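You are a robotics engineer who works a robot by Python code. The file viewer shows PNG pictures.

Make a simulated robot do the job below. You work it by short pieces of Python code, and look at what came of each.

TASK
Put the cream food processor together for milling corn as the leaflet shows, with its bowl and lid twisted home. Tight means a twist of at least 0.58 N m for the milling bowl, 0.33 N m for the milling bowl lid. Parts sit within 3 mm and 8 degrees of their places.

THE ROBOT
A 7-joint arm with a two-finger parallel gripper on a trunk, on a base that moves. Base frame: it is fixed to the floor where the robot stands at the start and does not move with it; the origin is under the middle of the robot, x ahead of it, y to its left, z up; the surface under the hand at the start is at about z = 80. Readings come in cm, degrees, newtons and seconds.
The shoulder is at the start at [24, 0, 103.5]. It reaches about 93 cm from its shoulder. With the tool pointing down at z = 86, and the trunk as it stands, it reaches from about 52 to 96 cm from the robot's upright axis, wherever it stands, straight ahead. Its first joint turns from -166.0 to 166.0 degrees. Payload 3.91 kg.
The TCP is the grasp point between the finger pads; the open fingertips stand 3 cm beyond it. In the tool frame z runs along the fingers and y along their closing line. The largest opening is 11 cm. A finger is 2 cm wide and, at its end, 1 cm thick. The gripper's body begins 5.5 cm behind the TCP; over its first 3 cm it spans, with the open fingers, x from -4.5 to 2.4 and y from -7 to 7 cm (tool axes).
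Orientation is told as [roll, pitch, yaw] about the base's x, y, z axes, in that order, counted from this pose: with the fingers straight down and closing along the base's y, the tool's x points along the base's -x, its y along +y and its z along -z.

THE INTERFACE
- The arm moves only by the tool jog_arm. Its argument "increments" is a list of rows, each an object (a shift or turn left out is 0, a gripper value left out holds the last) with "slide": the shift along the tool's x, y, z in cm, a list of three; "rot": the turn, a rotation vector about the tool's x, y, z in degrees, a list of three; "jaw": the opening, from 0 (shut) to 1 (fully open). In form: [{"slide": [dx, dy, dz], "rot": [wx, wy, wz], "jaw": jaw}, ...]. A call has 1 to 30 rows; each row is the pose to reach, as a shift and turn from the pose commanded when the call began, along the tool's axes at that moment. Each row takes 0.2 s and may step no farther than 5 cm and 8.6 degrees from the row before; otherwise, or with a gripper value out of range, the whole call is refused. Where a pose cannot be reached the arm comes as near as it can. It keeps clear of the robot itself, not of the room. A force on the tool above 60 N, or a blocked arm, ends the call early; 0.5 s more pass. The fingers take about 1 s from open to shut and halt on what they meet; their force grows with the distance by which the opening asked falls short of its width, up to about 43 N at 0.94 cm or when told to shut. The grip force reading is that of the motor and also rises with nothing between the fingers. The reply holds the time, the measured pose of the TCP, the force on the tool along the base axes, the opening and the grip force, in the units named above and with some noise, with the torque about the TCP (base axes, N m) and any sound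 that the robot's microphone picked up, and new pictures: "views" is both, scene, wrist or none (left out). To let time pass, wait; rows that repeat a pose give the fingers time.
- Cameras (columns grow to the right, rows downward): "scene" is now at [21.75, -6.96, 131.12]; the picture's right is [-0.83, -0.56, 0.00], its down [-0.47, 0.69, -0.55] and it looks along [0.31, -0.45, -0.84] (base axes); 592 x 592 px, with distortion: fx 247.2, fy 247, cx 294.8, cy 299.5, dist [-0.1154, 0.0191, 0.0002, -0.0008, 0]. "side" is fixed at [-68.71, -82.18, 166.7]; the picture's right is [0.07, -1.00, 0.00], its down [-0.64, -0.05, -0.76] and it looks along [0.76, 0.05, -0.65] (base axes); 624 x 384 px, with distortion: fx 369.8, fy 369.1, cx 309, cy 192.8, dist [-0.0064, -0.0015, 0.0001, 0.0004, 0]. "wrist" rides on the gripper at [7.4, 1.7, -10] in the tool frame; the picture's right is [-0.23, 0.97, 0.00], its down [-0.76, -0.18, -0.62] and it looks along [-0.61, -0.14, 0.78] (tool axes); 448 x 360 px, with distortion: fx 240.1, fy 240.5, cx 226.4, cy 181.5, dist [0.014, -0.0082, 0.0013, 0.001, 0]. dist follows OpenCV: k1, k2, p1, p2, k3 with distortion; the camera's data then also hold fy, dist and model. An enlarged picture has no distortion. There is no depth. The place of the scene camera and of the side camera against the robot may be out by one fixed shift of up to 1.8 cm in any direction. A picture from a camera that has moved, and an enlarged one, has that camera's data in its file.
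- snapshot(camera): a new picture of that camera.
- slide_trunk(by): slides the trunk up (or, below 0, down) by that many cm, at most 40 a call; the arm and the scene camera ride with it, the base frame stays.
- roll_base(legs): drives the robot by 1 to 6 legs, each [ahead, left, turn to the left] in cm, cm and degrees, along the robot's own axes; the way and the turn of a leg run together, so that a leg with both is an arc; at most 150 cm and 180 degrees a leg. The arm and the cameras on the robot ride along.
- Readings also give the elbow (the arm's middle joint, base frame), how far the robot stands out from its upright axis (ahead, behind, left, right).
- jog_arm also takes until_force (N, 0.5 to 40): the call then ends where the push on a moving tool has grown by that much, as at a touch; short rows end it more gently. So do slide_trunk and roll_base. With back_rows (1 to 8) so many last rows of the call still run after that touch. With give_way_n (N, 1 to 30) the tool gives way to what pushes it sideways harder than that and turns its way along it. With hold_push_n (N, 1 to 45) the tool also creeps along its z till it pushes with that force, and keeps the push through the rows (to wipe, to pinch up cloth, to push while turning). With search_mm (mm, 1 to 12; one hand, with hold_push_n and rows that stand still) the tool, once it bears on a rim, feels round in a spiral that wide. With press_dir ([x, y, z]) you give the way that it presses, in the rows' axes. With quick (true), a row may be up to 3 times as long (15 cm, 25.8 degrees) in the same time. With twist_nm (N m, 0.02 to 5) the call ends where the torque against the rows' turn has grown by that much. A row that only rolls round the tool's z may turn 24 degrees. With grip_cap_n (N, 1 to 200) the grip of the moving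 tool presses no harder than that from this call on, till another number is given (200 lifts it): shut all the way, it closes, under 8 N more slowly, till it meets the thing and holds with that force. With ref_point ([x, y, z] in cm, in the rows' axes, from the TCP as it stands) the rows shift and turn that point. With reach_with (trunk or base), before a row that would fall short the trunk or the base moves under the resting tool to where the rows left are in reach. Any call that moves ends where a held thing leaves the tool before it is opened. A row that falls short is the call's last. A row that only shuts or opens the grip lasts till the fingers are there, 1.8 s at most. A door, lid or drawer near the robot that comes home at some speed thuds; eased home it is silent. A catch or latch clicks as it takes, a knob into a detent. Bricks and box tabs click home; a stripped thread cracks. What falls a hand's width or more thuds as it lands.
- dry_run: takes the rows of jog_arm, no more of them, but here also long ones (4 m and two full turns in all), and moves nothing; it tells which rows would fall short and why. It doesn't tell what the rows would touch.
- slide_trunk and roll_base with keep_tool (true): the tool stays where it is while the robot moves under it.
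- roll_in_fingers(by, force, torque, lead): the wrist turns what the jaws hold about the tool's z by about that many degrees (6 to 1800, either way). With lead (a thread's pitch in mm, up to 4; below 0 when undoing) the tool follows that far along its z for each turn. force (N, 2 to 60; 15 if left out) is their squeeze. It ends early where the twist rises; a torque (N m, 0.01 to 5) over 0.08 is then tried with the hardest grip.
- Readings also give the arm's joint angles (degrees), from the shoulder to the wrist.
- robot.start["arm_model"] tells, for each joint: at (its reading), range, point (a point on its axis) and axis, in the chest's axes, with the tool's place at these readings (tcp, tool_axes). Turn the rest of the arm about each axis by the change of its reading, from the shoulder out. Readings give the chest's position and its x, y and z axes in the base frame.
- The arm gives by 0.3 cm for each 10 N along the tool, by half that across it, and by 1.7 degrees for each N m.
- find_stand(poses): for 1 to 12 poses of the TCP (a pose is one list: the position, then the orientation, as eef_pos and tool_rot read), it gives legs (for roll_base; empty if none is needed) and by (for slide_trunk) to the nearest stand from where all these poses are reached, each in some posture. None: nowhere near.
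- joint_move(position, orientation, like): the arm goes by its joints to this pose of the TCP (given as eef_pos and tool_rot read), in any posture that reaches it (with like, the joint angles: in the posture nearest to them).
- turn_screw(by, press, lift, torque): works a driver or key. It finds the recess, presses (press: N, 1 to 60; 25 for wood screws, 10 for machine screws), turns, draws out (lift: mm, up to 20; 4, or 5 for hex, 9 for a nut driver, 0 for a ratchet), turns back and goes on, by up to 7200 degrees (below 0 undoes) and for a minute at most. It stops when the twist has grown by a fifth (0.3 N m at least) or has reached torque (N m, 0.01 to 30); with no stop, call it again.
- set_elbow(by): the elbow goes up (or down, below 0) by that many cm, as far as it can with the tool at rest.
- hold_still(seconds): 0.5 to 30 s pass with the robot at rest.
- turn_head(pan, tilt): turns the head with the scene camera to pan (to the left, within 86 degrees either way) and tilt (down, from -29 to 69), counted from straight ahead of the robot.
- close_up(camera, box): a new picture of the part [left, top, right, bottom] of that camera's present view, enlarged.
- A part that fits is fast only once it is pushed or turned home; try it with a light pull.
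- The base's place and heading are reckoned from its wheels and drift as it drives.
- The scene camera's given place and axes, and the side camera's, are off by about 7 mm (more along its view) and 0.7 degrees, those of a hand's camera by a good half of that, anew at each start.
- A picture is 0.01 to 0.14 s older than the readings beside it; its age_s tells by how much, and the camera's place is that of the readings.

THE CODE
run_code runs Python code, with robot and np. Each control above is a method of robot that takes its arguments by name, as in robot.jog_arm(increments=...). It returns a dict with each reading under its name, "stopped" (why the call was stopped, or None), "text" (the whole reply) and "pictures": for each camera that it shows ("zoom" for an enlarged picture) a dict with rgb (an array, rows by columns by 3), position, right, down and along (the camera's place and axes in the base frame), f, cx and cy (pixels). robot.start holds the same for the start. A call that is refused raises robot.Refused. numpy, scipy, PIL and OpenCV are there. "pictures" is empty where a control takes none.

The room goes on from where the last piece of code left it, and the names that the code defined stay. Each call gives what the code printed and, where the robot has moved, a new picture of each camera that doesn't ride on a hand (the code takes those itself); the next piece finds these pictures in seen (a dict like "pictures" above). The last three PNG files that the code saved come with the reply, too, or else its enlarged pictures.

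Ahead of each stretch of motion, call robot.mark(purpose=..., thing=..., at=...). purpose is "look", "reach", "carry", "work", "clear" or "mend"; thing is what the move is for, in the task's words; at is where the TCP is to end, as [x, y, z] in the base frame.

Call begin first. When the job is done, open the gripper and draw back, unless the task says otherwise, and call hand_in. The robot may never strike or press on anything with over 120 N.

Request:
begin()

```text
The code runs in /workdir/runs/start0.
time: 0.0
eef_pos: [39.08, -32.65, 115.38]
tool_rot: [0.1, -0.1, 0.0]
ft_force: [-0.1, 0.1, 0.1]
moment: [-0.02, -0.02, -0.01]
opening: 11.0
grip_force: 0.0
joint angles: [0.8, 117.3, 56.5, 107.2, 51.8, 109.4, 56.8]
elbow: [55.17, -3.38, 121.85]
trunk travel left (down, up): [-55.0, 13.2]
robot x, y, heading: [0.25, -0.09, 0.1]
stands out: [62.7, 34.0, 34.0, 39.7]
chest position: [13.95, 0.03, 103.64]
chest axes: [[1.0, 0.0, 0.0], [0.0, 1.0, 0.0], [0.0, 0.0, 1.0]]
head pan, tilt: [-55.7, 57.0]
at 0 s; pictures: scene, side
```

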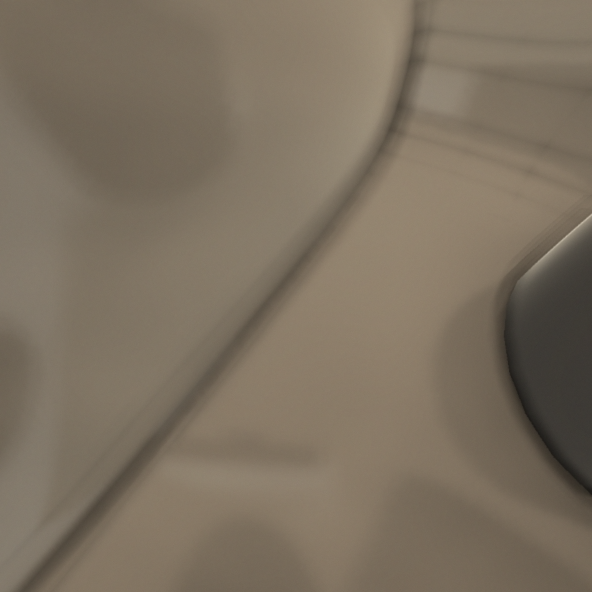

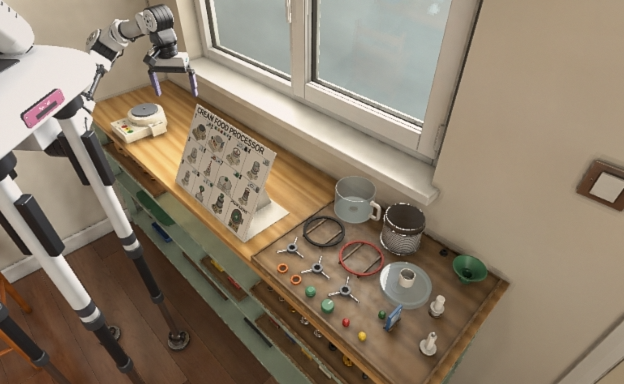

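```python
print({k:(v if k!='pictures' else list(v)) for k,v in robot.start.items() if k!='text'})
from PIL import Image
def sv(p,name): Image.fromarray(np.asarray(p['rgb']).astype(np.uint8)).save(name)
r=robot.close_up(camera='side',box=[165,95,295,245]); sv(r['pictures']['zoom'],'a.png')
r=robot.close_up(camera='side',box=[260,165,510,375]); sv(r['pictures']['zoom'],'b.png')
r=robot.snapshot(camera='wrist'); sv(r['pictures']['wrist'],'c.png')
print({k:v for k,v in r['pictures']['wrist'].items() if k!='rgb'})
```

```text
{'stopped': None, 'time': 0.0, 'eef_pos': [39.08, -32.65, 115.38], 'tool_rot': [0.1, -0.1, 0.0], 'ft_force': [-0.1, 0.1, 0.1], 'moment': [-0.02, -0.02, -0.01], 'opening': 11.0, 'grip_force': 0.0, 'joint angles': [0.8, 117.3, 56.5, 107.2, 51.8, 109.4, 56.8], 'elbow': [55.17, -3.38, 121.85], 'trunk travel left (down, up)': [-55.0, 13.2], 'robot x, y, heading': [0.25, -0.09, 0.1], 'stands out': [62.7, 34.0, 34.0, 39.7], 'chest position': [13.95, 0.03, 103.64], 'chest axes': [[1.0, 0.0, 0.0], [0.0, 1.0, 0.0], [0.0, 0.0, 1.0]], 'head pan, tilt': [-55.7, 57.0], 'pictures': ['scene', 'wrist', 'side'], 'arm_model': {'at': [0.82, 117.33, 56.49, 107.17, 51.78, 109.45, 56.83], 'range': [[-164.0, 164.0], [-66.0, 124.0], [-147.0, 147.0], [2.0, 147.0], [-164.0, 164.0], [-115.0, 115.0], [-172.0, 172.0]], 'point': [[10.0, 0.0, 10.0], [10.0, 0.0, 0.0], [19.59, -0.14, 4.96], [41.04, -3.39, 18.26], [37.82, -13.39, 24.15], [25.19, -32.71, 32.31], [25.19, -32.71, 25.31]], 'axis': [[0.0, 0.0, -1.0], [-0.0143, -0.9999, 0.0], [0.8883, -0.0127, 0.4591], [0.3749, -0.5575, -0.7407], [-0.5158, -0.7893, 0.3331], [0.8372, -0.547, 0.0001], [0.0, -0.0002, -1.0]], 'slides': [False, False, False, False, False, False, False], 'tcp': [25.19, -32.71, 11.81], 'tool_axes': [[-1.0, -0.0002,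 0.0], [-0.0002, 1.0, -0.0002], [0.0, -0.0002, -1.0]]}}
{'position': array([ 31.9 , -30.97, 125.32]), 'right': array([ 2.272e-01,  9.738e-01, -8.000e-04]), 'down': array([ 0.7618, -0.1773,  0.6229]), 'along': array([ 0.6065, -0.1421, -0.7822]), 'f': 240.1, 'cx': 226.4, 'cy': 181.5, 'fy': 240.5, 'dist': array([ 0.014 , -0.0082,  0.0013,  0.001 ,  0.    ]), 'model': 'radial', 'age_s': 0.022}
at 0 s; pictures: a.png, b.png, c.png
```

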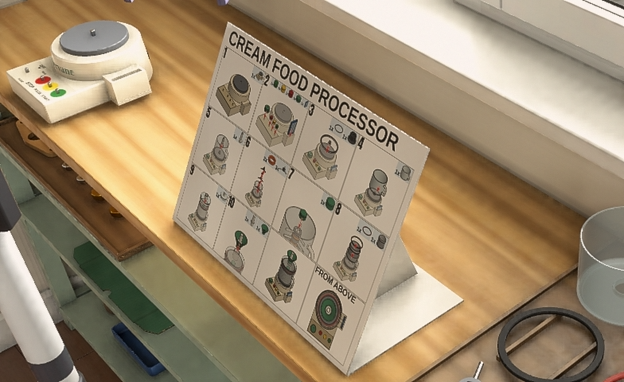

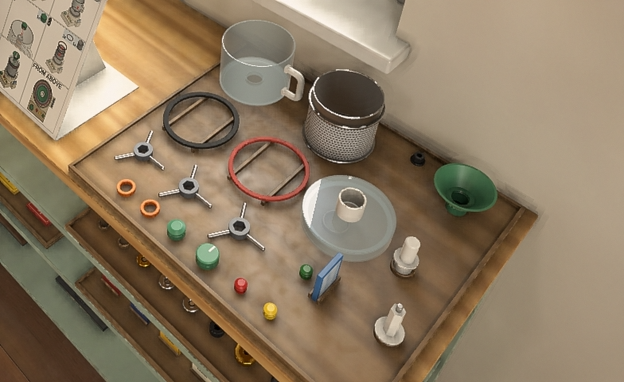

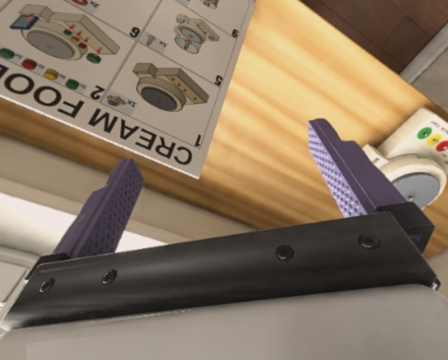

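```python
import cv2
def ray(p,u,v):
    f=p['f']; fy=p.get('fy',f)
    if p.get('dist') is not None and np.any(np.asarray(p.get('dist'))!=0):
        K=np.array([[f,0,p['cx']],[0,fy,p['cy']],[0,0,1]])
        x,y=cv2.undistortPointsIter(np.array([[[u,v]]],float),K,np.asarray(p['dist'],float),None,None,(3,100,1e-9))[0,0]
    else:
        x=(u-p['cx'])/f; y=(v-p['cy'])/fy
    d=np.asarray(p['along'])+x*np.asarray(p['right'])+y*np.asarray(p['down'])
    return np.asarray(p['position'],float),d/np.linalg.norm(d)
def onz(p,u,v,z):
    o,d=ray(p,u,v); return o+d*(z-o[2])/d[2]
def proj(p,X):
    X=np.atleast_2d(np.asarray(X,float))-np.asarray(p['position'])
    x=X@np.asarray(p['right']);y=X@np.asarray(p['down']);z=X@np.asarray(p['along'])
    x=x/z;y=y/z
    if p.get('dist') is not None:
        k1,k2,p1,p2,k3=p['dist']; r2=x*x+y*y; s=1+k1*r2+k2*r2**2+k3*r2**3
        x,y=x*s+2*p1*x*y+p2*(r2+2*x*x), y*s+p1*(r2+2*y*y)+2*p2*x*y
    return np.stack([p['cx']+p['f']*x,p['cy']+p.get('fy',p['f'])*y],1).squeeze()
np.set_printoptions(precision=2,suppress=True,linewidth=150)
S=robot.start['pictures']['side']
for n,(u,v) in dict(base=(143,125),leafL=(177,183),leafR=(245,241),tray1=(251,259),tray2=(509,283),tray3=(338,192),bowl=(355,207),sieve=(401,240),funnel=(466,277),lid=(406,286),spindle=(429,349),edge0=(97,104),edge1=(410,384)).items():
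    print(n,onz(S,u,v,80))
r=robot.close_up(camera='side',box=[172,100,280,190]); sv(r['pictures']['zoom'],'a.png'); print({k:v for k,v in r['pictures']['zoom'].items() if k!='rgb'},r['pictures']['zoom']['rgb'].shape)
r=robot.close_up(camera='side',box=[172,155,280,245]); sv(r['pictures']['zoom'],'b.png')
r=robot.close_up(camera='side',box=[100,90,180,150]); sv(r['pictures']['zoom'],'c.png')
```

```text
base [76.62  5.38 80.  ]
leafL [ 35.57 -25.19  80.  ]
leafR [  8.53 -56.55  80.  ]
tray1 [  1.5 -59.8  80. ]
tray2 [  -1.96 -133.98   80.  ]
tray3 [ 34.57 -85.45  80.  ]
bowl [ 26.88 -91.42  80.  ]
sieve [  12.42 -105.51   80.  ]
funnel [  -0.69 -122.38   80.  ]
lid [  -5.   -104.86   80.  ]
spindle [ -23.05 -108.07   80.  ]
edge0 [95.64 37.62 80.  ]
edge1 [ -31.64 -102.37   80.  ]
{'position': array([-68.71, -82.18, 166.7 ]), 'right': array([ 0.07, -1.  ,  0.  ]), 'down': array([-0.64, -0.05, -0.76]), 'along': array([ 0.76,  0.05, -0.65]), 'f': 1564.0, 'cx': 663.5, 'cy': 394.0, 'age_s': 0.023} (382, 624, 3)
at 0 s; pictures: a.png, b.png, c.png
```

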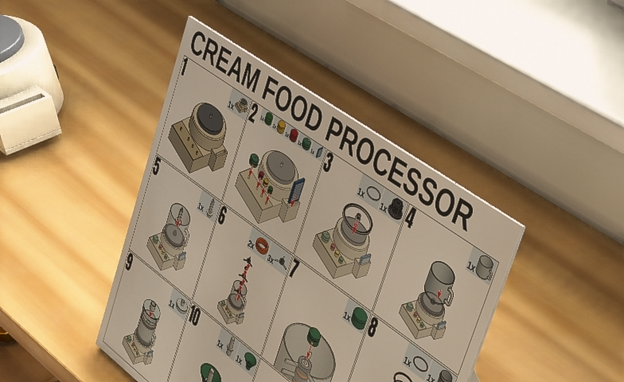

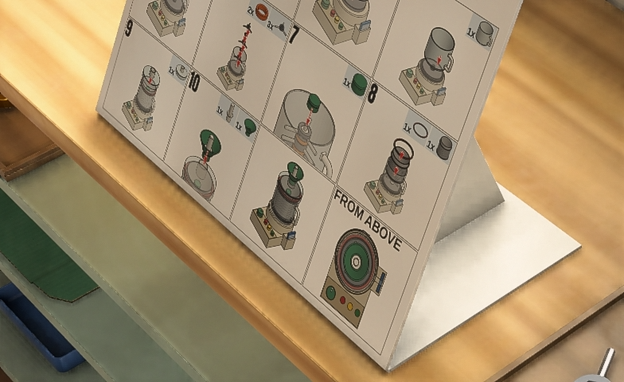

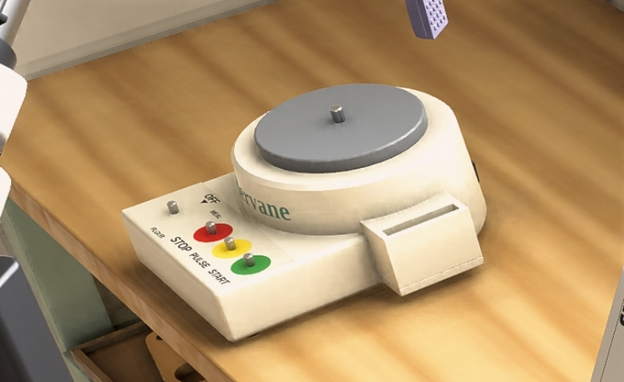

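```python
def zoom(cam,box,name=None):
    p=robot.close_up(camera=cam,box=[float(b) for b in box])['pictures']['zoom']
    if name: sv(p,name)
    return p
zoom('side',[185,108,245,158],'a.png');zoom('side',[220,130,280,190],'b.png');zoom('side',[175,150,240,205],'c.png')
import os; print(os.listdir('.'))
```

```text
['now.json', '.link', '.new', 'a.png', '.mark', 'c.png', '.shown', 'printed.txt', 'pics', 'b.png']
at 0 s; pictures: a.png, b.png, c.png
```

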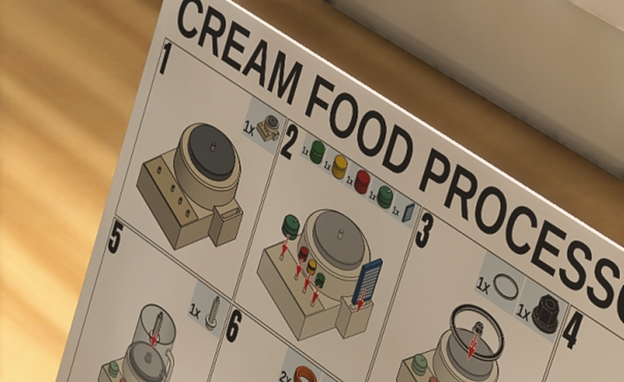

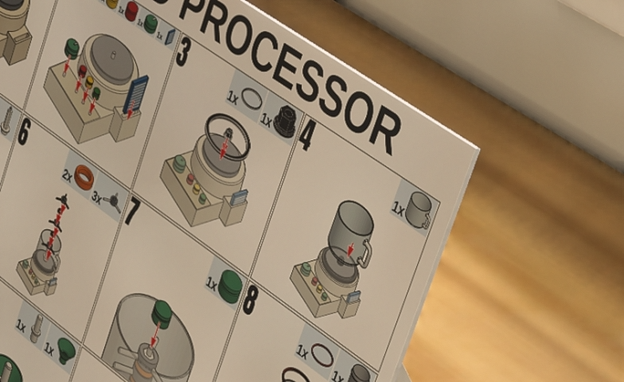

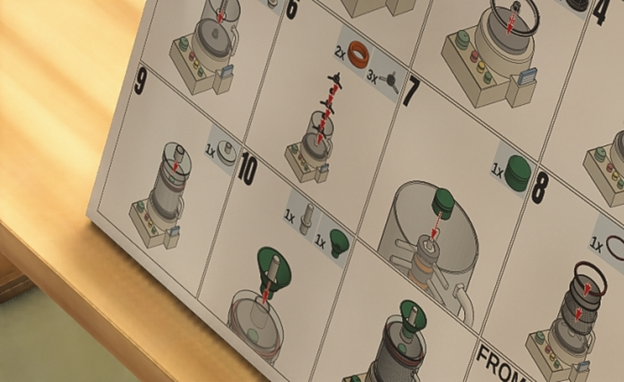

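```python
robot.mark(purpose='look',thing='leaflet',at=[39.1,-32.7,115.4])
r=robot.turn_head(pan=-70,tilt=20)
print(r['text'])
```

```text
time: 1.4
eef_pos: [39.08, -32.65, 115.38]
tool_rot: [0.1, -0.1, 0.0]
ft_force: [0.2, -0.9, -0.2]
moment: [-0.01, 0.0, 0.0]
opening: 11.0
grip_force: 0.0
joint angles: [0.8, 117.3, 56.5, 107.2, 51.8, 109.4, 56.8]
elbow: [55.17, -3.38, 121.85]
trunk travel left (down, up): [-55.0, 13.2]
robot x, y, heading: [0.25, -0.09, 0.1]
stands out: [62.7, 34.0, 34.0, 39.7]
chest position: [13.95, 0.03, 103.64]
chest axes: [[1.0, 0.0, 0.0], [0.0, 1.0, 0.0], [0.0, 0.0, 1.0]]
head pan, tilt: [-70.0, 20.1]
at 1 s; pictures: scene, side
```

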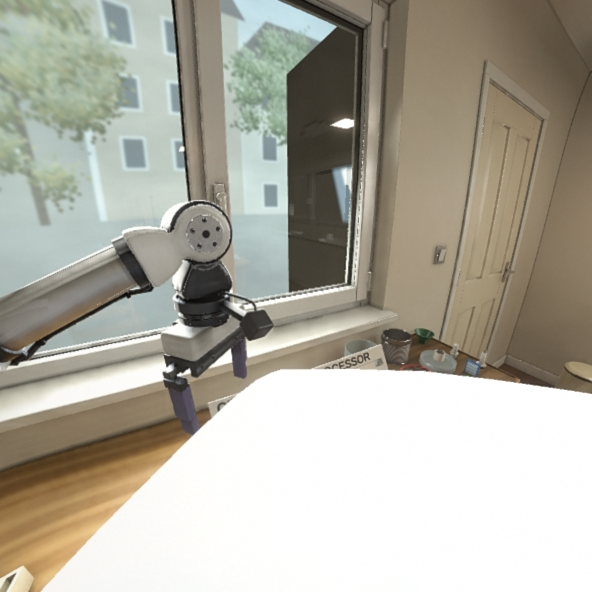

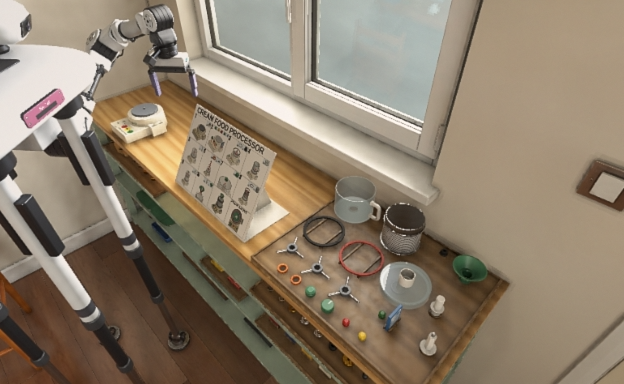

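```python
print({k:v for k,v in seen['scene'].items() if k!='rgb'})
zoom('side',[190,160,270,209],'a.png');zoom('side',[190,190,270,239],'b.png');zoom('wrist',[0,0,260,190],'c.png')
```

```text
{'position': array([ 21.02, -11.06, 137.85]), 'right': array([-0.94, -0.34,  0.  ]), 'down': array([-0.12,  0.32, -0.94]), 'along': array([ 0.32, -0.88, -0.34]), 'f': 247.2, 'cx': 294.8, 'cy': 299.5, 'fy': 247.0, 'dist': array([-0.12,  0.02,  0.  , -0.  ,  0.  ]), 'model': 'radial', 'age_s': 0.053}
at 1 s; pictures: a.png, b.png, c.png
```

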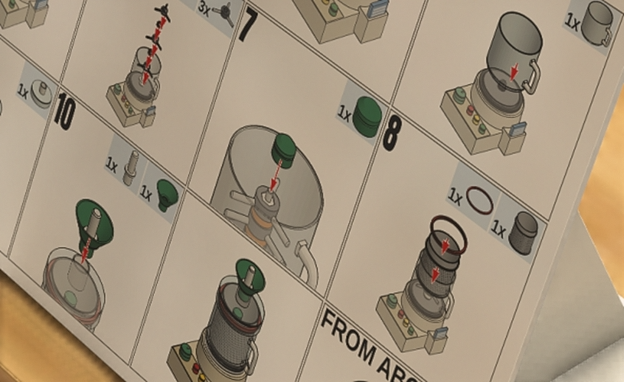

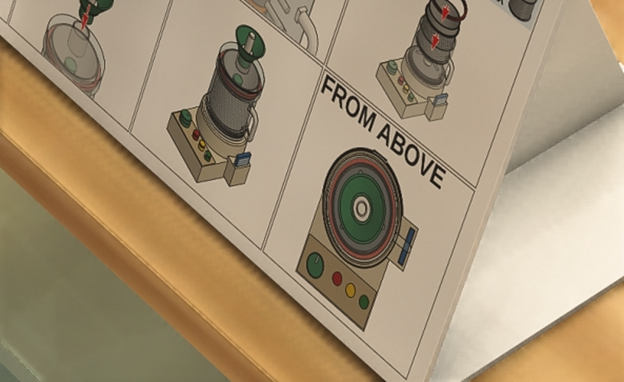

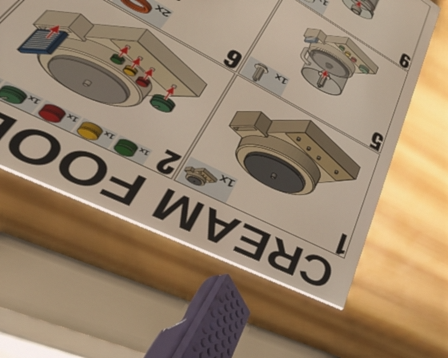

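```python
zoom('side',[270,230,374,294],'a.png');zoom('side',[295,280,410,350],'b.png');zoom('side',[380,240,500,365],'c.png')
```

```text
at 1 s; pictures: a.png, b.png, c.png
```

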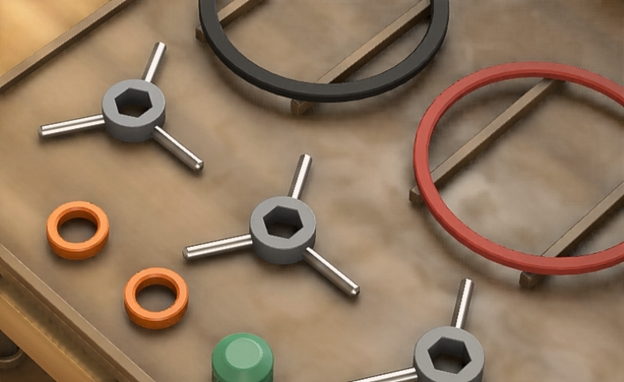

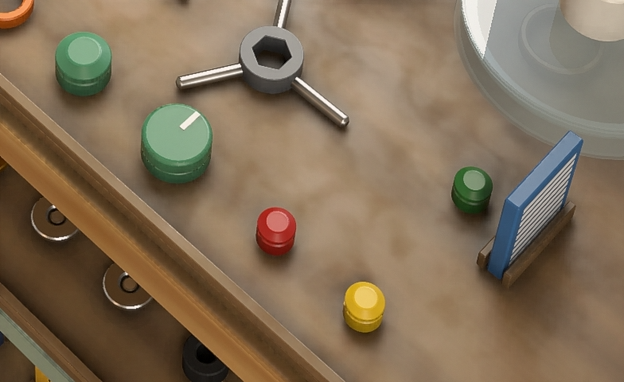

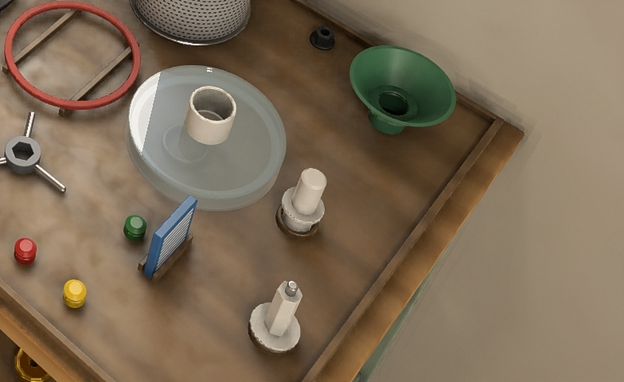

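```python
def mosaic(cam,P,box,scale=6,n=1):
    # P: base picture dict; returns undistorted canvas + camera dict
    W,H=P['rgb'].shape[1],P['rgb'].shape[0]
    tw,th=W/scale,H/scale
    l,t,rr,b=box
    cam_d=dict(position=P['position'],right=P['right'],down=P['down'],along=P['along'],f=P['f']*scale,cx=(P['cx']-l)*scale,cy=(P['cy']-t)*scale)
    CW,CH=int((rr-l)*scale),int((b-t)*scale)
    acc=np.zeros((CH,CW,3));wt=np.zeros((CH,CW,1))
    xs=np.linspace(l,rr-tw,max(1,int(np.ceil((rr-l-tw)/(tw*0.85)))+1)); ys=np.linspace(t,b-th,max(1,int(np.ceil((b-t-th)/(th*0.85)))+1))
    for y in ys:
        for x in xs:
            for k in range(n):
                z=zoom(cam,[x,y,x+tw,y+th])
                def KR(c): return np.array([[c['f'],0,c['cx']],[0,c['f'],c['cy']],[0,0,1]])@np.array([c['right'],c['down'],c['along']])
                Hm=KR(cam_d)@np.linalg.inv(KR(z))
                im=cv2.warpPerspective(z['rgb'].astype(np.float32),Hm,(CW,CH))
                m=cv2.warpPerspective(np.ones(z['rgb'].shape[:2],np.float32),Hm,(CW,CH))
                m=(m>0.999)[...,None]
                acc+=im*m;wt+=m
    cam_d['rgb']=(acc/np.maximum(wt,1)).astype(np.uint8)
    return cam_d
L=mosaic('side',S,[170,98,282,246])
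sv(L,'a.png')
```

```text
at 1 s; pictures: a.png
```

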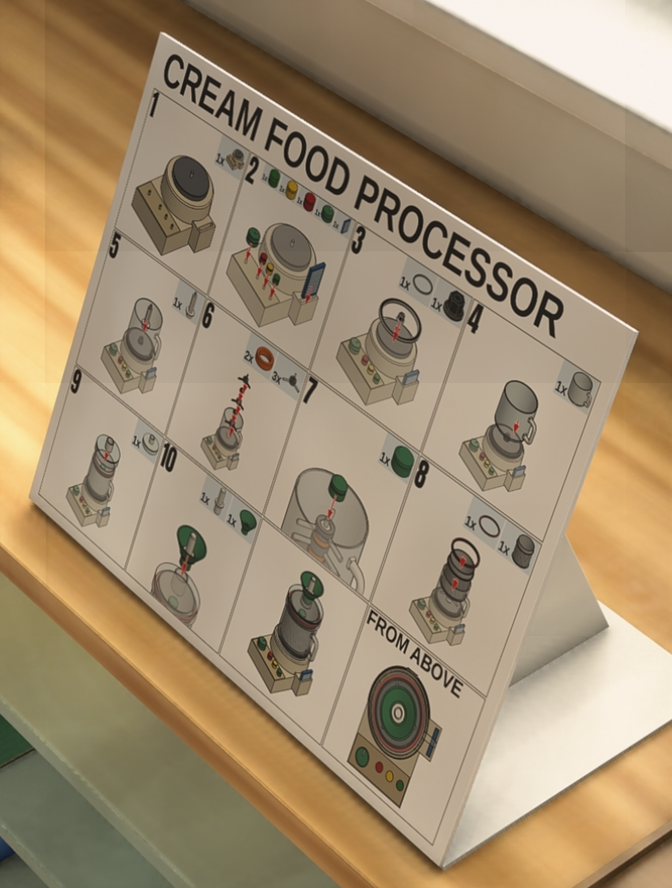

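```python
src=np.float32([[161,32],[637,333],[442,867],[30,497]])
Hm=cv2.getPerspectiveTransform(src,np.float32([[0,0],[1400,0],[1400,1100],[0,1100]]))
im=cv2.warpPerspective(L['rgb'],Hm,(1400,1100),flags=cv2.INTER_CUBIC)
Image.fromarray(cv2.convertScaleAbs(im,alpha=1.4)).save('a.png')
bl=onz(L,30,497,80);br=onz(L,442,867,80);print(bl,br,np.linalg.norm(bl-br))
e=(bl-br)/np.linalg.norm(bl-br);print(np.degrees(np.arctan2(e[1],e[0])))
for px,b in (((161,32),bl),((637,333),br)):
    o,d=ray(L,*px); s=((b-o)@e)/(d@e); print(o+s*d)
T=mosaic('side',S,[245,170,515,384],scale=4)
sv(T,'b.png')
```

```text
[ 36.78 -24.07  80.  ] [  7.92 -56.26  80.  ] 43.23172085170833
48.13384070551528
[ 48.14 -34.25 106.45]
[ 19.29 -66.45 106.28]
at 1 s; pictures: a.png, b.png
```

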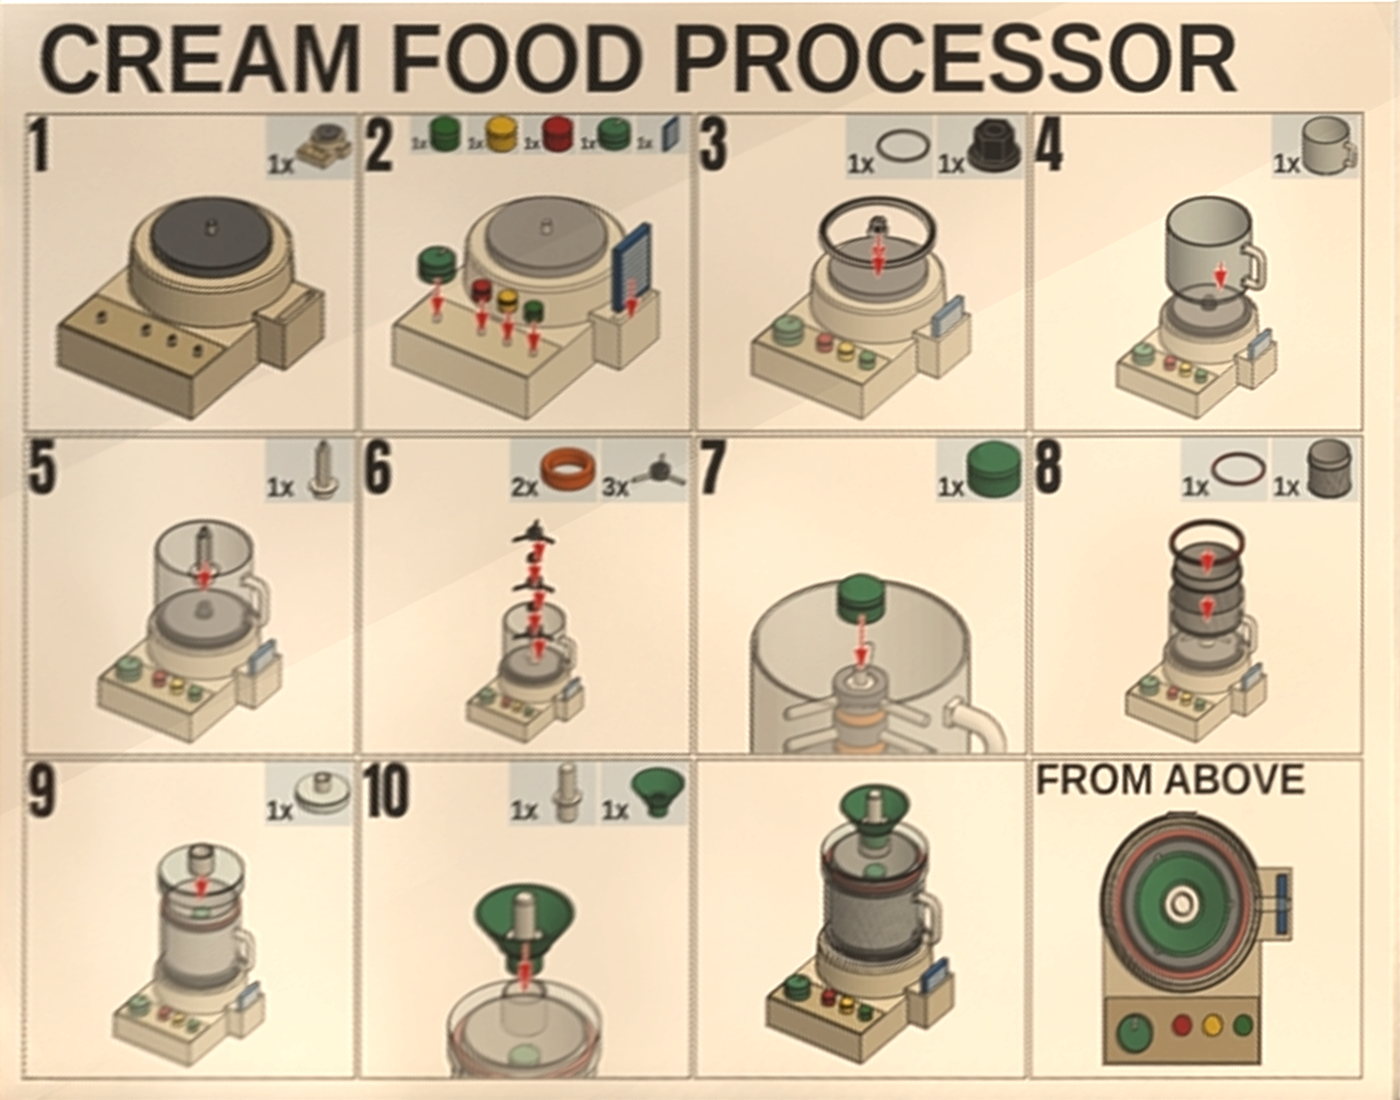

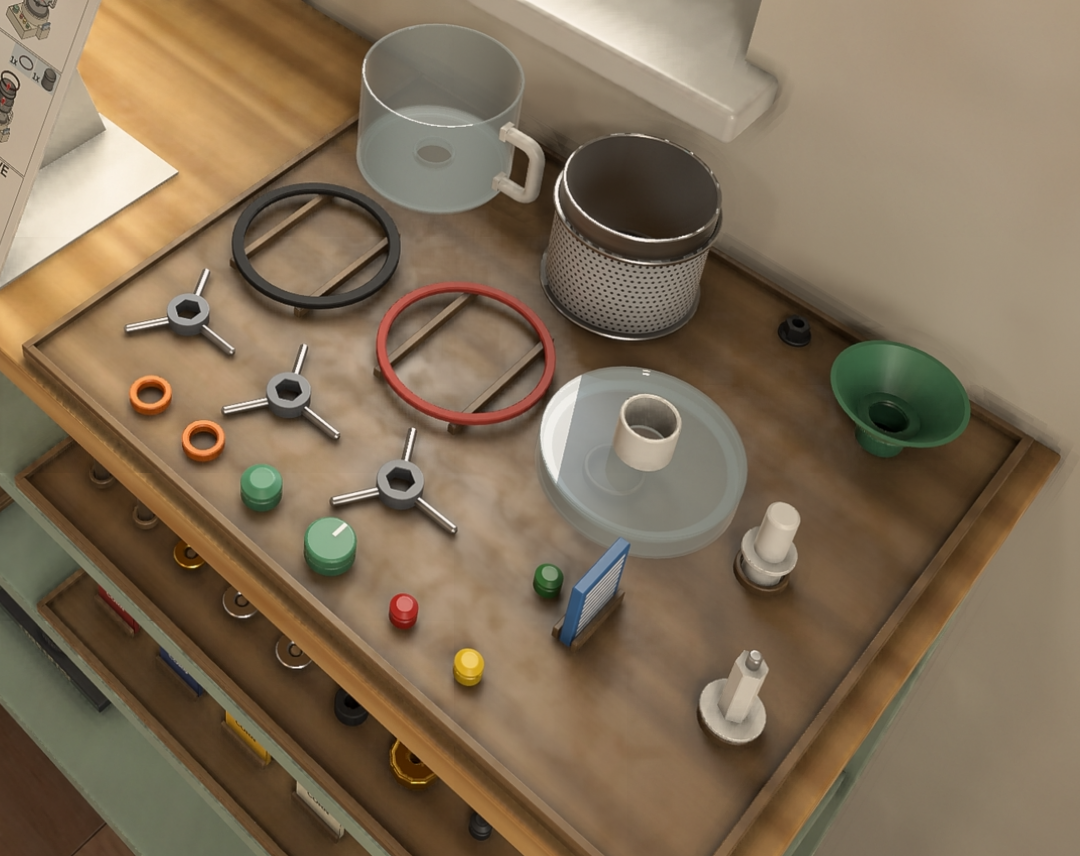

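```python
HD=-41.87
def Rz(a):
    a=np.radians(a);return np.array([[np.cos(a),-np.sin(a),0],[np.sin(a),np.cos(a),0],[0,0,1]])
RC=Rz(HD)
def toC(X): return np.asarray(X,float)@RC
def frC(X): return np.asarray(X,float)@RC.T
def ortho(p,n0,n1,t0,t1,z,s=10,grid=5,gain=1.0):
    # picture up = +n, picture right = -t
    ns=n1-(np.arange(int((n1-n0)*s))+.5)/s; ts=t1-(np.arange(int((t1-t0)*s))+.5)/s
    N,Tt=np.meshgrid(ns,ts,indexing='ij')
    X=frC(np.stack([N.ravel(),Tt.ravel(),np.full(N.size,z)],1))
    uv=proj(p,X).reshape(N.shape+(2,)).astype(np.float32)
    im=cv2.remap(np.asarray(p['rgb']).astype(np.uint8),uv[...,0],uv[...,1],cv2.INTER_CUBIC)
    im=cv2.convertScaleAbs(im,alpha=gain)
    if grid:
        ov=im.copy()
        for n in np.arange(np.ceil(n0/grid)*grid,n1,grid):
            y=int(round((n1-n)*s-.5));cv2.line(ov,(0,y),(im.shape[1],y),(0,255,255),1);cv2.putText(im,'%g'%round(n,2),(2,y-2),0,0.4,(255,255,0),1);cv2.putText(ov,'%g'%round(n,2),(2,y-2),0,0.4,(255,255,0),1)
        for t in np.arange(np.ceil(t0/grid)*grid,t1,grid):
            x=int(round((t1-t)*s-.5));cv2.line(ov,(x,0),(x,im.shape[0]),(0,255,255),1);cv2.putText(im,'%g'%round(t,2),(x+2,12),0,0.4,(255,255,0),1);cv2.putText(ov,'%g'%round(t,2),(x+2,12),0,0.4,(255,255,0),1)
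        im=cv2.addWeighted(im,.7,ov,.3,0)
    return im
def svi(im,name): Image.fromarray(im).save(name)
svi(ortho(T,35,100,-110,-35,81,s=14),'a.png')
B=mosaic('side',S,[80,70,200,170]); sv(B,'b.png')
svi(ortho(S,20,110,-120,110,80,s=5,grid=10),'c.png')
print(toC(bl),toC(br),toC([39.08,-32.65,115]),toC(S['position']))
```

```text
[43.45  6.63 80.  ] [ 43.45 -36.61  80.  ] [ 50.89   1.77 115.  ] [   3.68 -107.06  166.7 ]
at 1 s; pictures: a.png, b.png, c.png
```

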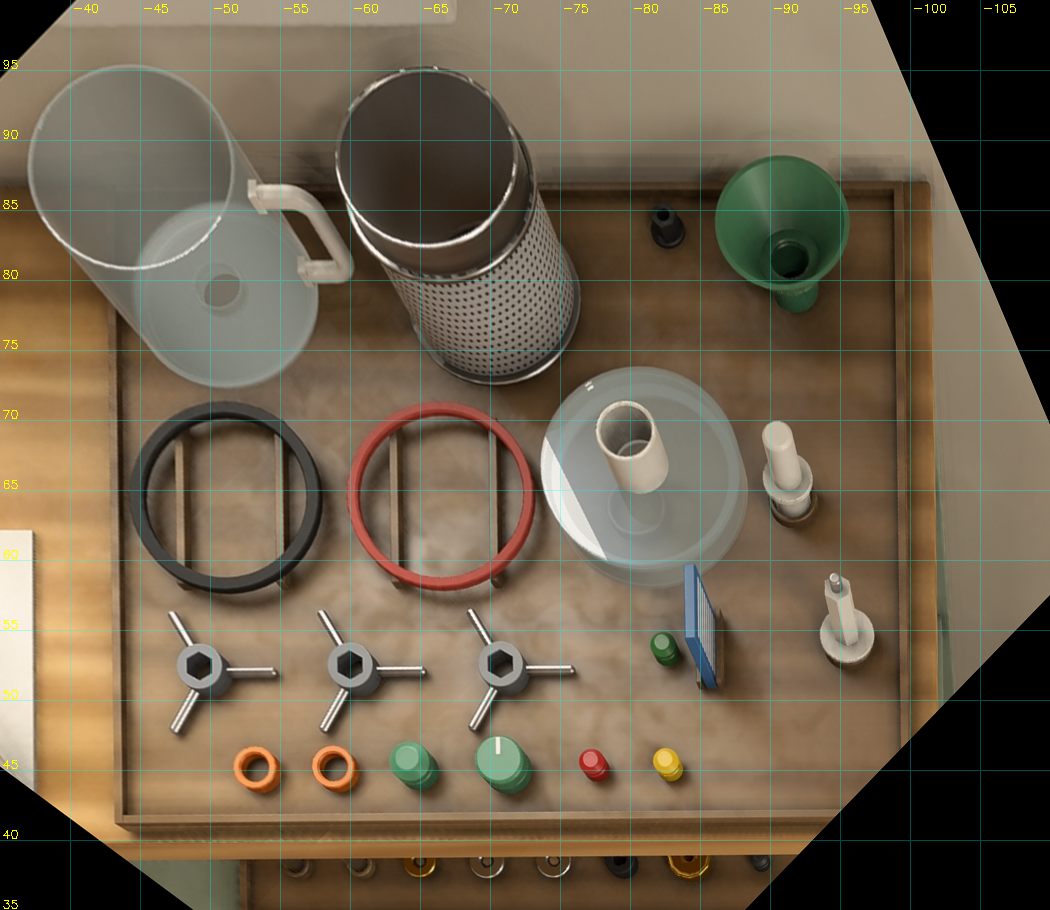

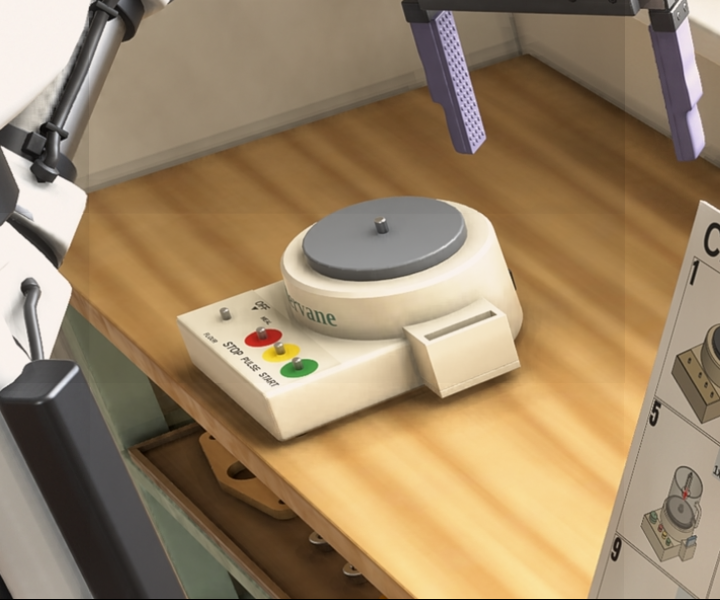

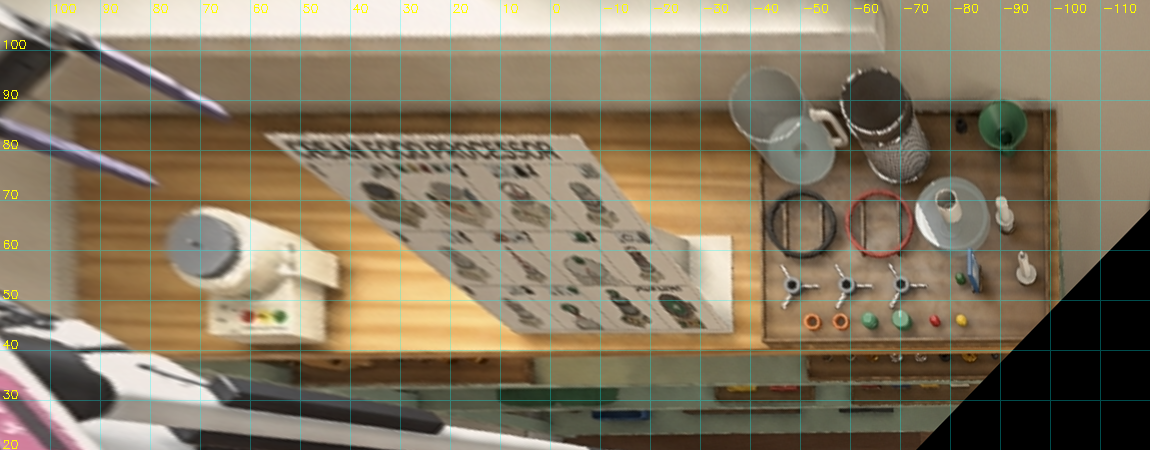

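```python
for px in [(33,310),(10,360),(178,342),(113,335),(30,272),(100,242),(0,280)]:
    print(px,toC(onz(S,*px,0)))
zoom('side',[0,200,300,384],'a.png')
from scipy.spatial.transform import Rotation as Rot
AM=robot.start['arm_model']
q0=np.array(AM['at']);PT=np.array(AM['point']);AX=np.array(AM['axis']);AX=AX/np.linalg.norm(AX,axis=1)[:,None]
def fk(q,full=False):
    R=np.eye(3);p=np.zeros(3);pts=[]
    for i in range(7):
        pts.append(R@PT[i]+p)
        Ri=Rot.from_rotvec(AX[i]*np.radians(q[i]-q0[i])).as_matrix()
        p=p+R@(PT[i]-Ri@PT[i]);R=R@Ri
    tcp=R@np.array(AM['tcp'])+p; Rt=R@np.array(AM['tool_axes']).T
    return (tcp,Rt,np.array(pts)) if full else (tcp,Rt)
print(fk(np.zeros(7),True))
R0=np.diag([-1.,1,-1])
def rpy2R(rpy): return Rot.from_euler('xyz',rpy,degrees=True).as_matrix()@R0
def R2rpy(R): return Rot.from_matrix(R@R0.T).as_euler('xyz',degrees=True)
for tgt in ([45.4,-77.4,83],[83,-82.7,83],[56,58,90],[56,58,120]):
    print(tgt,robot.find_stand(poses=[list(frC(tgt))+[0,0,HD]]))
```

```text
(33, 310) [-24.77  65.67   0.  ]
(10, 360) [-39.83  44.33   0.  ]
(178, 342) [20.01 -1.15  0.  ]
(113, 335) [-0.76 23.76  0.  ]
(30, 272) [-19.13  93.52   0.  ]
(100, 242) [17.85 89.06  0.  ]
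(0, 280) [-32.63  98.96   0.  ]
(array([ 10. ,   0. , -92.5]), array([[-1., -0., -0.],
       [-0.,  1.,  0.],
       [ 0.,  0., -1.]]), array([[ 10.  ,   0.  ,  10.  ],
       [ 10.  ,   0.  ,   0.  ],
       [ 10.  ,  -0.  , -10.8 ],
       [ 13.53,  -0.  , -36.  ],
       [ 10.  ,  -0.01, -47.51],
       [ 10.  ,  -0.  , -72.  ],
       [ 10.  ,  -0.  , -79.  ]]))
[45.4, -77.4, 83] {'stopped': None, 'text': 'legs: [[-22.5, -30.0, 0.0], [0.0, 0.0, -15.0]]\nby: 0.0', 'legs': [[-22.5, -30.0, 0.0], [0.0, 0.0, -15.0]], 'by': 0.0, 'pictures': {}}
[83, -82.7, 83] {'stopped': None, 'text': 'legs: [[-52.5, -60.0, 0.0], [0.0, 0.0, -30.0]]\nby: 0.0', 'legs': [[-52.5, -60.0, 0.0], [0.0, 0.0, -30.0]], 'by': 0.0, 'pictures': {}}
[56, 58, 90] {'stopped': None, 'text': 'legs: []\nby: 0.0', 'legs': [], 'by': 0.0, 'pictures': {}}
[56, 58, 120] {'stopped': None, 'text': 'legs: []\nby: 10.0', 'legs': [], 'by': 10.0, 'pictures': {}}
at 1 s; pictures: scene, side, a.png
```

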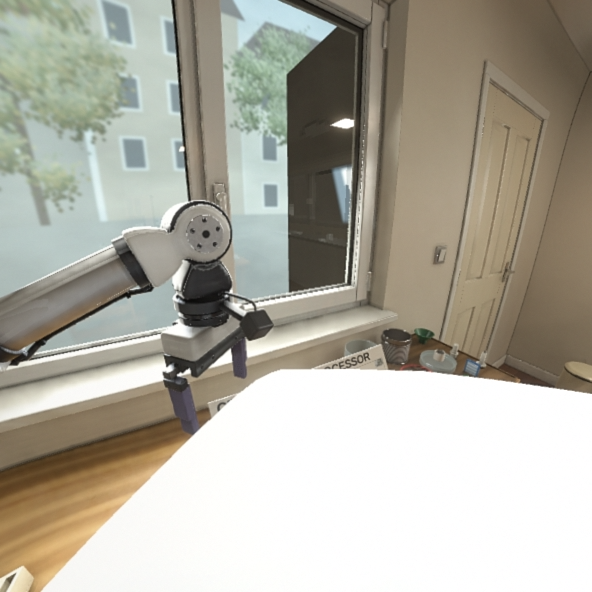

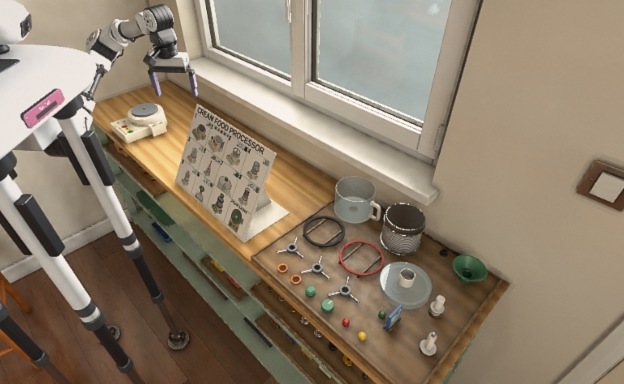

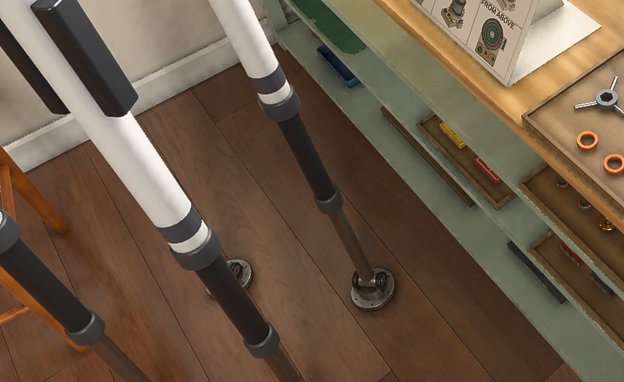

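```python
Z=mosaic('side',S,[0,240,140,384],scale=5); sv(Z,'a.png')
svi(ortho(S,-70,60,-60,110,0,s=6,grid=10,gain=1.6),'b.png')
```

```text
at 1 s; pictures: a.png, b.png
```

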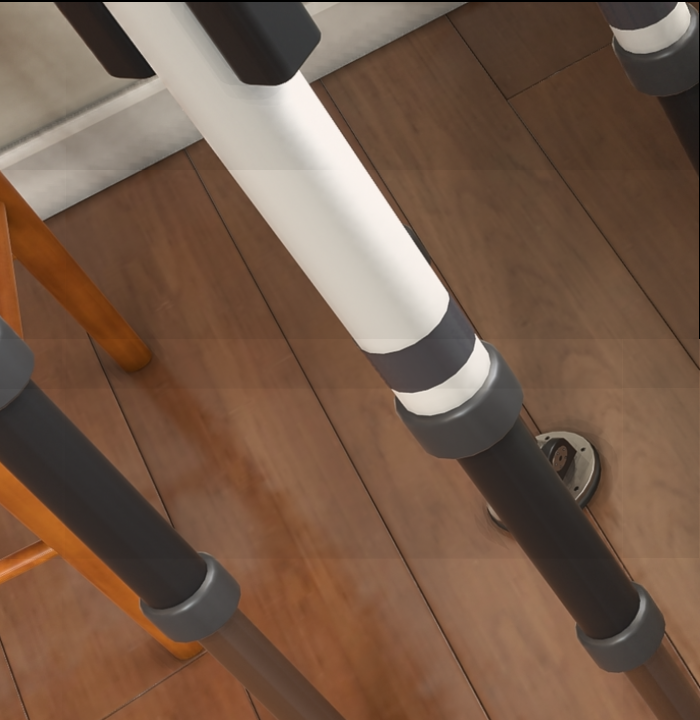

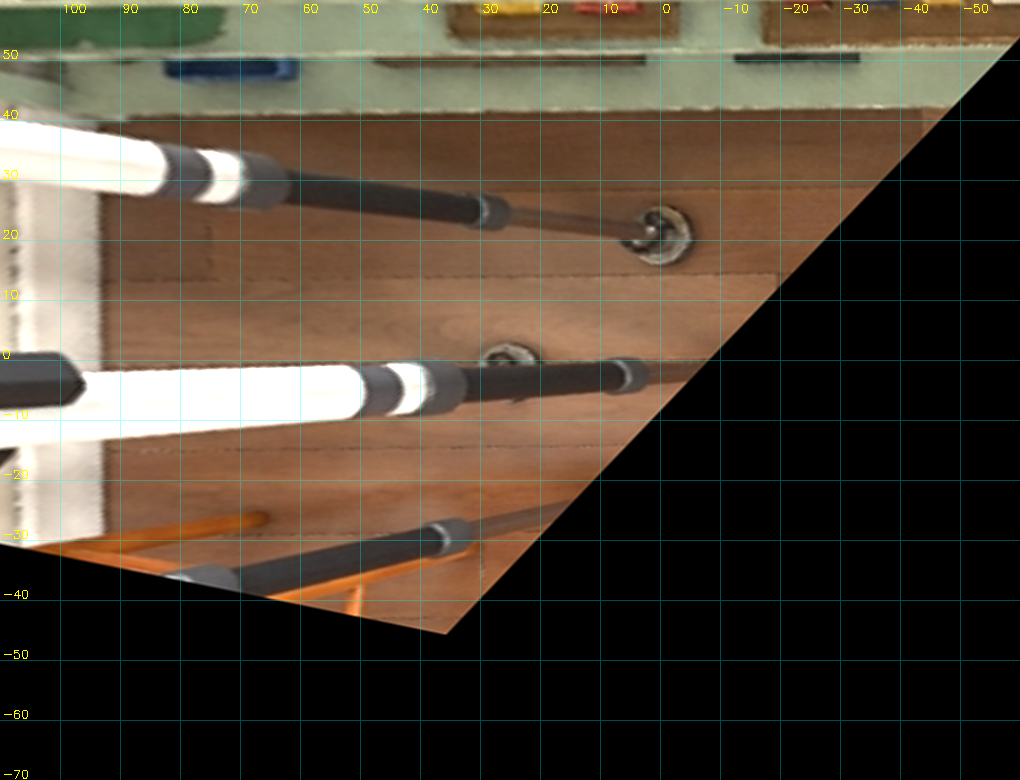

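```python
W=robot.snapshot(camera='wrist');Wp=W['pictures']['wrist'];print(W.keys())
Rt=rpy2R(robot.start['tool_rot']);pt=np.array(robot.start['eef_pos'])
print((Wp['position']-pt)@Rt, np.array([Wp['right'],Wp['down'],Wp['along']])@Rt)
def draw(p,pts,col=(255,0,0),im=None,r=2):
    im=np.ascontiguousarray(p['rgb']).astype(np.uint8).copy() if im is None else im
    for uv in np.atleast_2d(proj(p,pts)):
        if np.all(np.abs(uv)<1e4): cv2.circle(im,(int(round(uv[0]*16)),int(round(uv[1]*16))),int(r*16),col,-1,cv2.LINE_AA,4)
    return im
tips=np.array([[x,s*y,3] for s in (1,-1) for y in (5.5,6.5) for x in (1,-1)])
ims=[]
for box in ([90,145,165,205],[285,105,360,165]):
    z=zoom('wrist',box); ims.append(cv2.resize(draw(z,tips@Rt.T+pt),None,fx=1.5,fy=1.5,interpolation=cv2.INTER_CUBIC))
svi(np.hstack(ims),'a.png')
Z=mosaic('wrist',Wp,[340,90,448,230],scale=6);sv(Z,'b.png')
Z=mosaic('wrist',Wp,[0,90,448,330],scale=3);sv(Z,'c.png')
```

```text
dict_keys(['stopped', 'text', 'taken', 'pictures'])
[ 7.16  1.7  -9.95] [[-0.23  0.97  0.  ]
 [-0.76 -0.18 -0.62]
 [-0.61 -0.14  0.78]]
at 1 s; pictures: a.png, b.png, c.png
```

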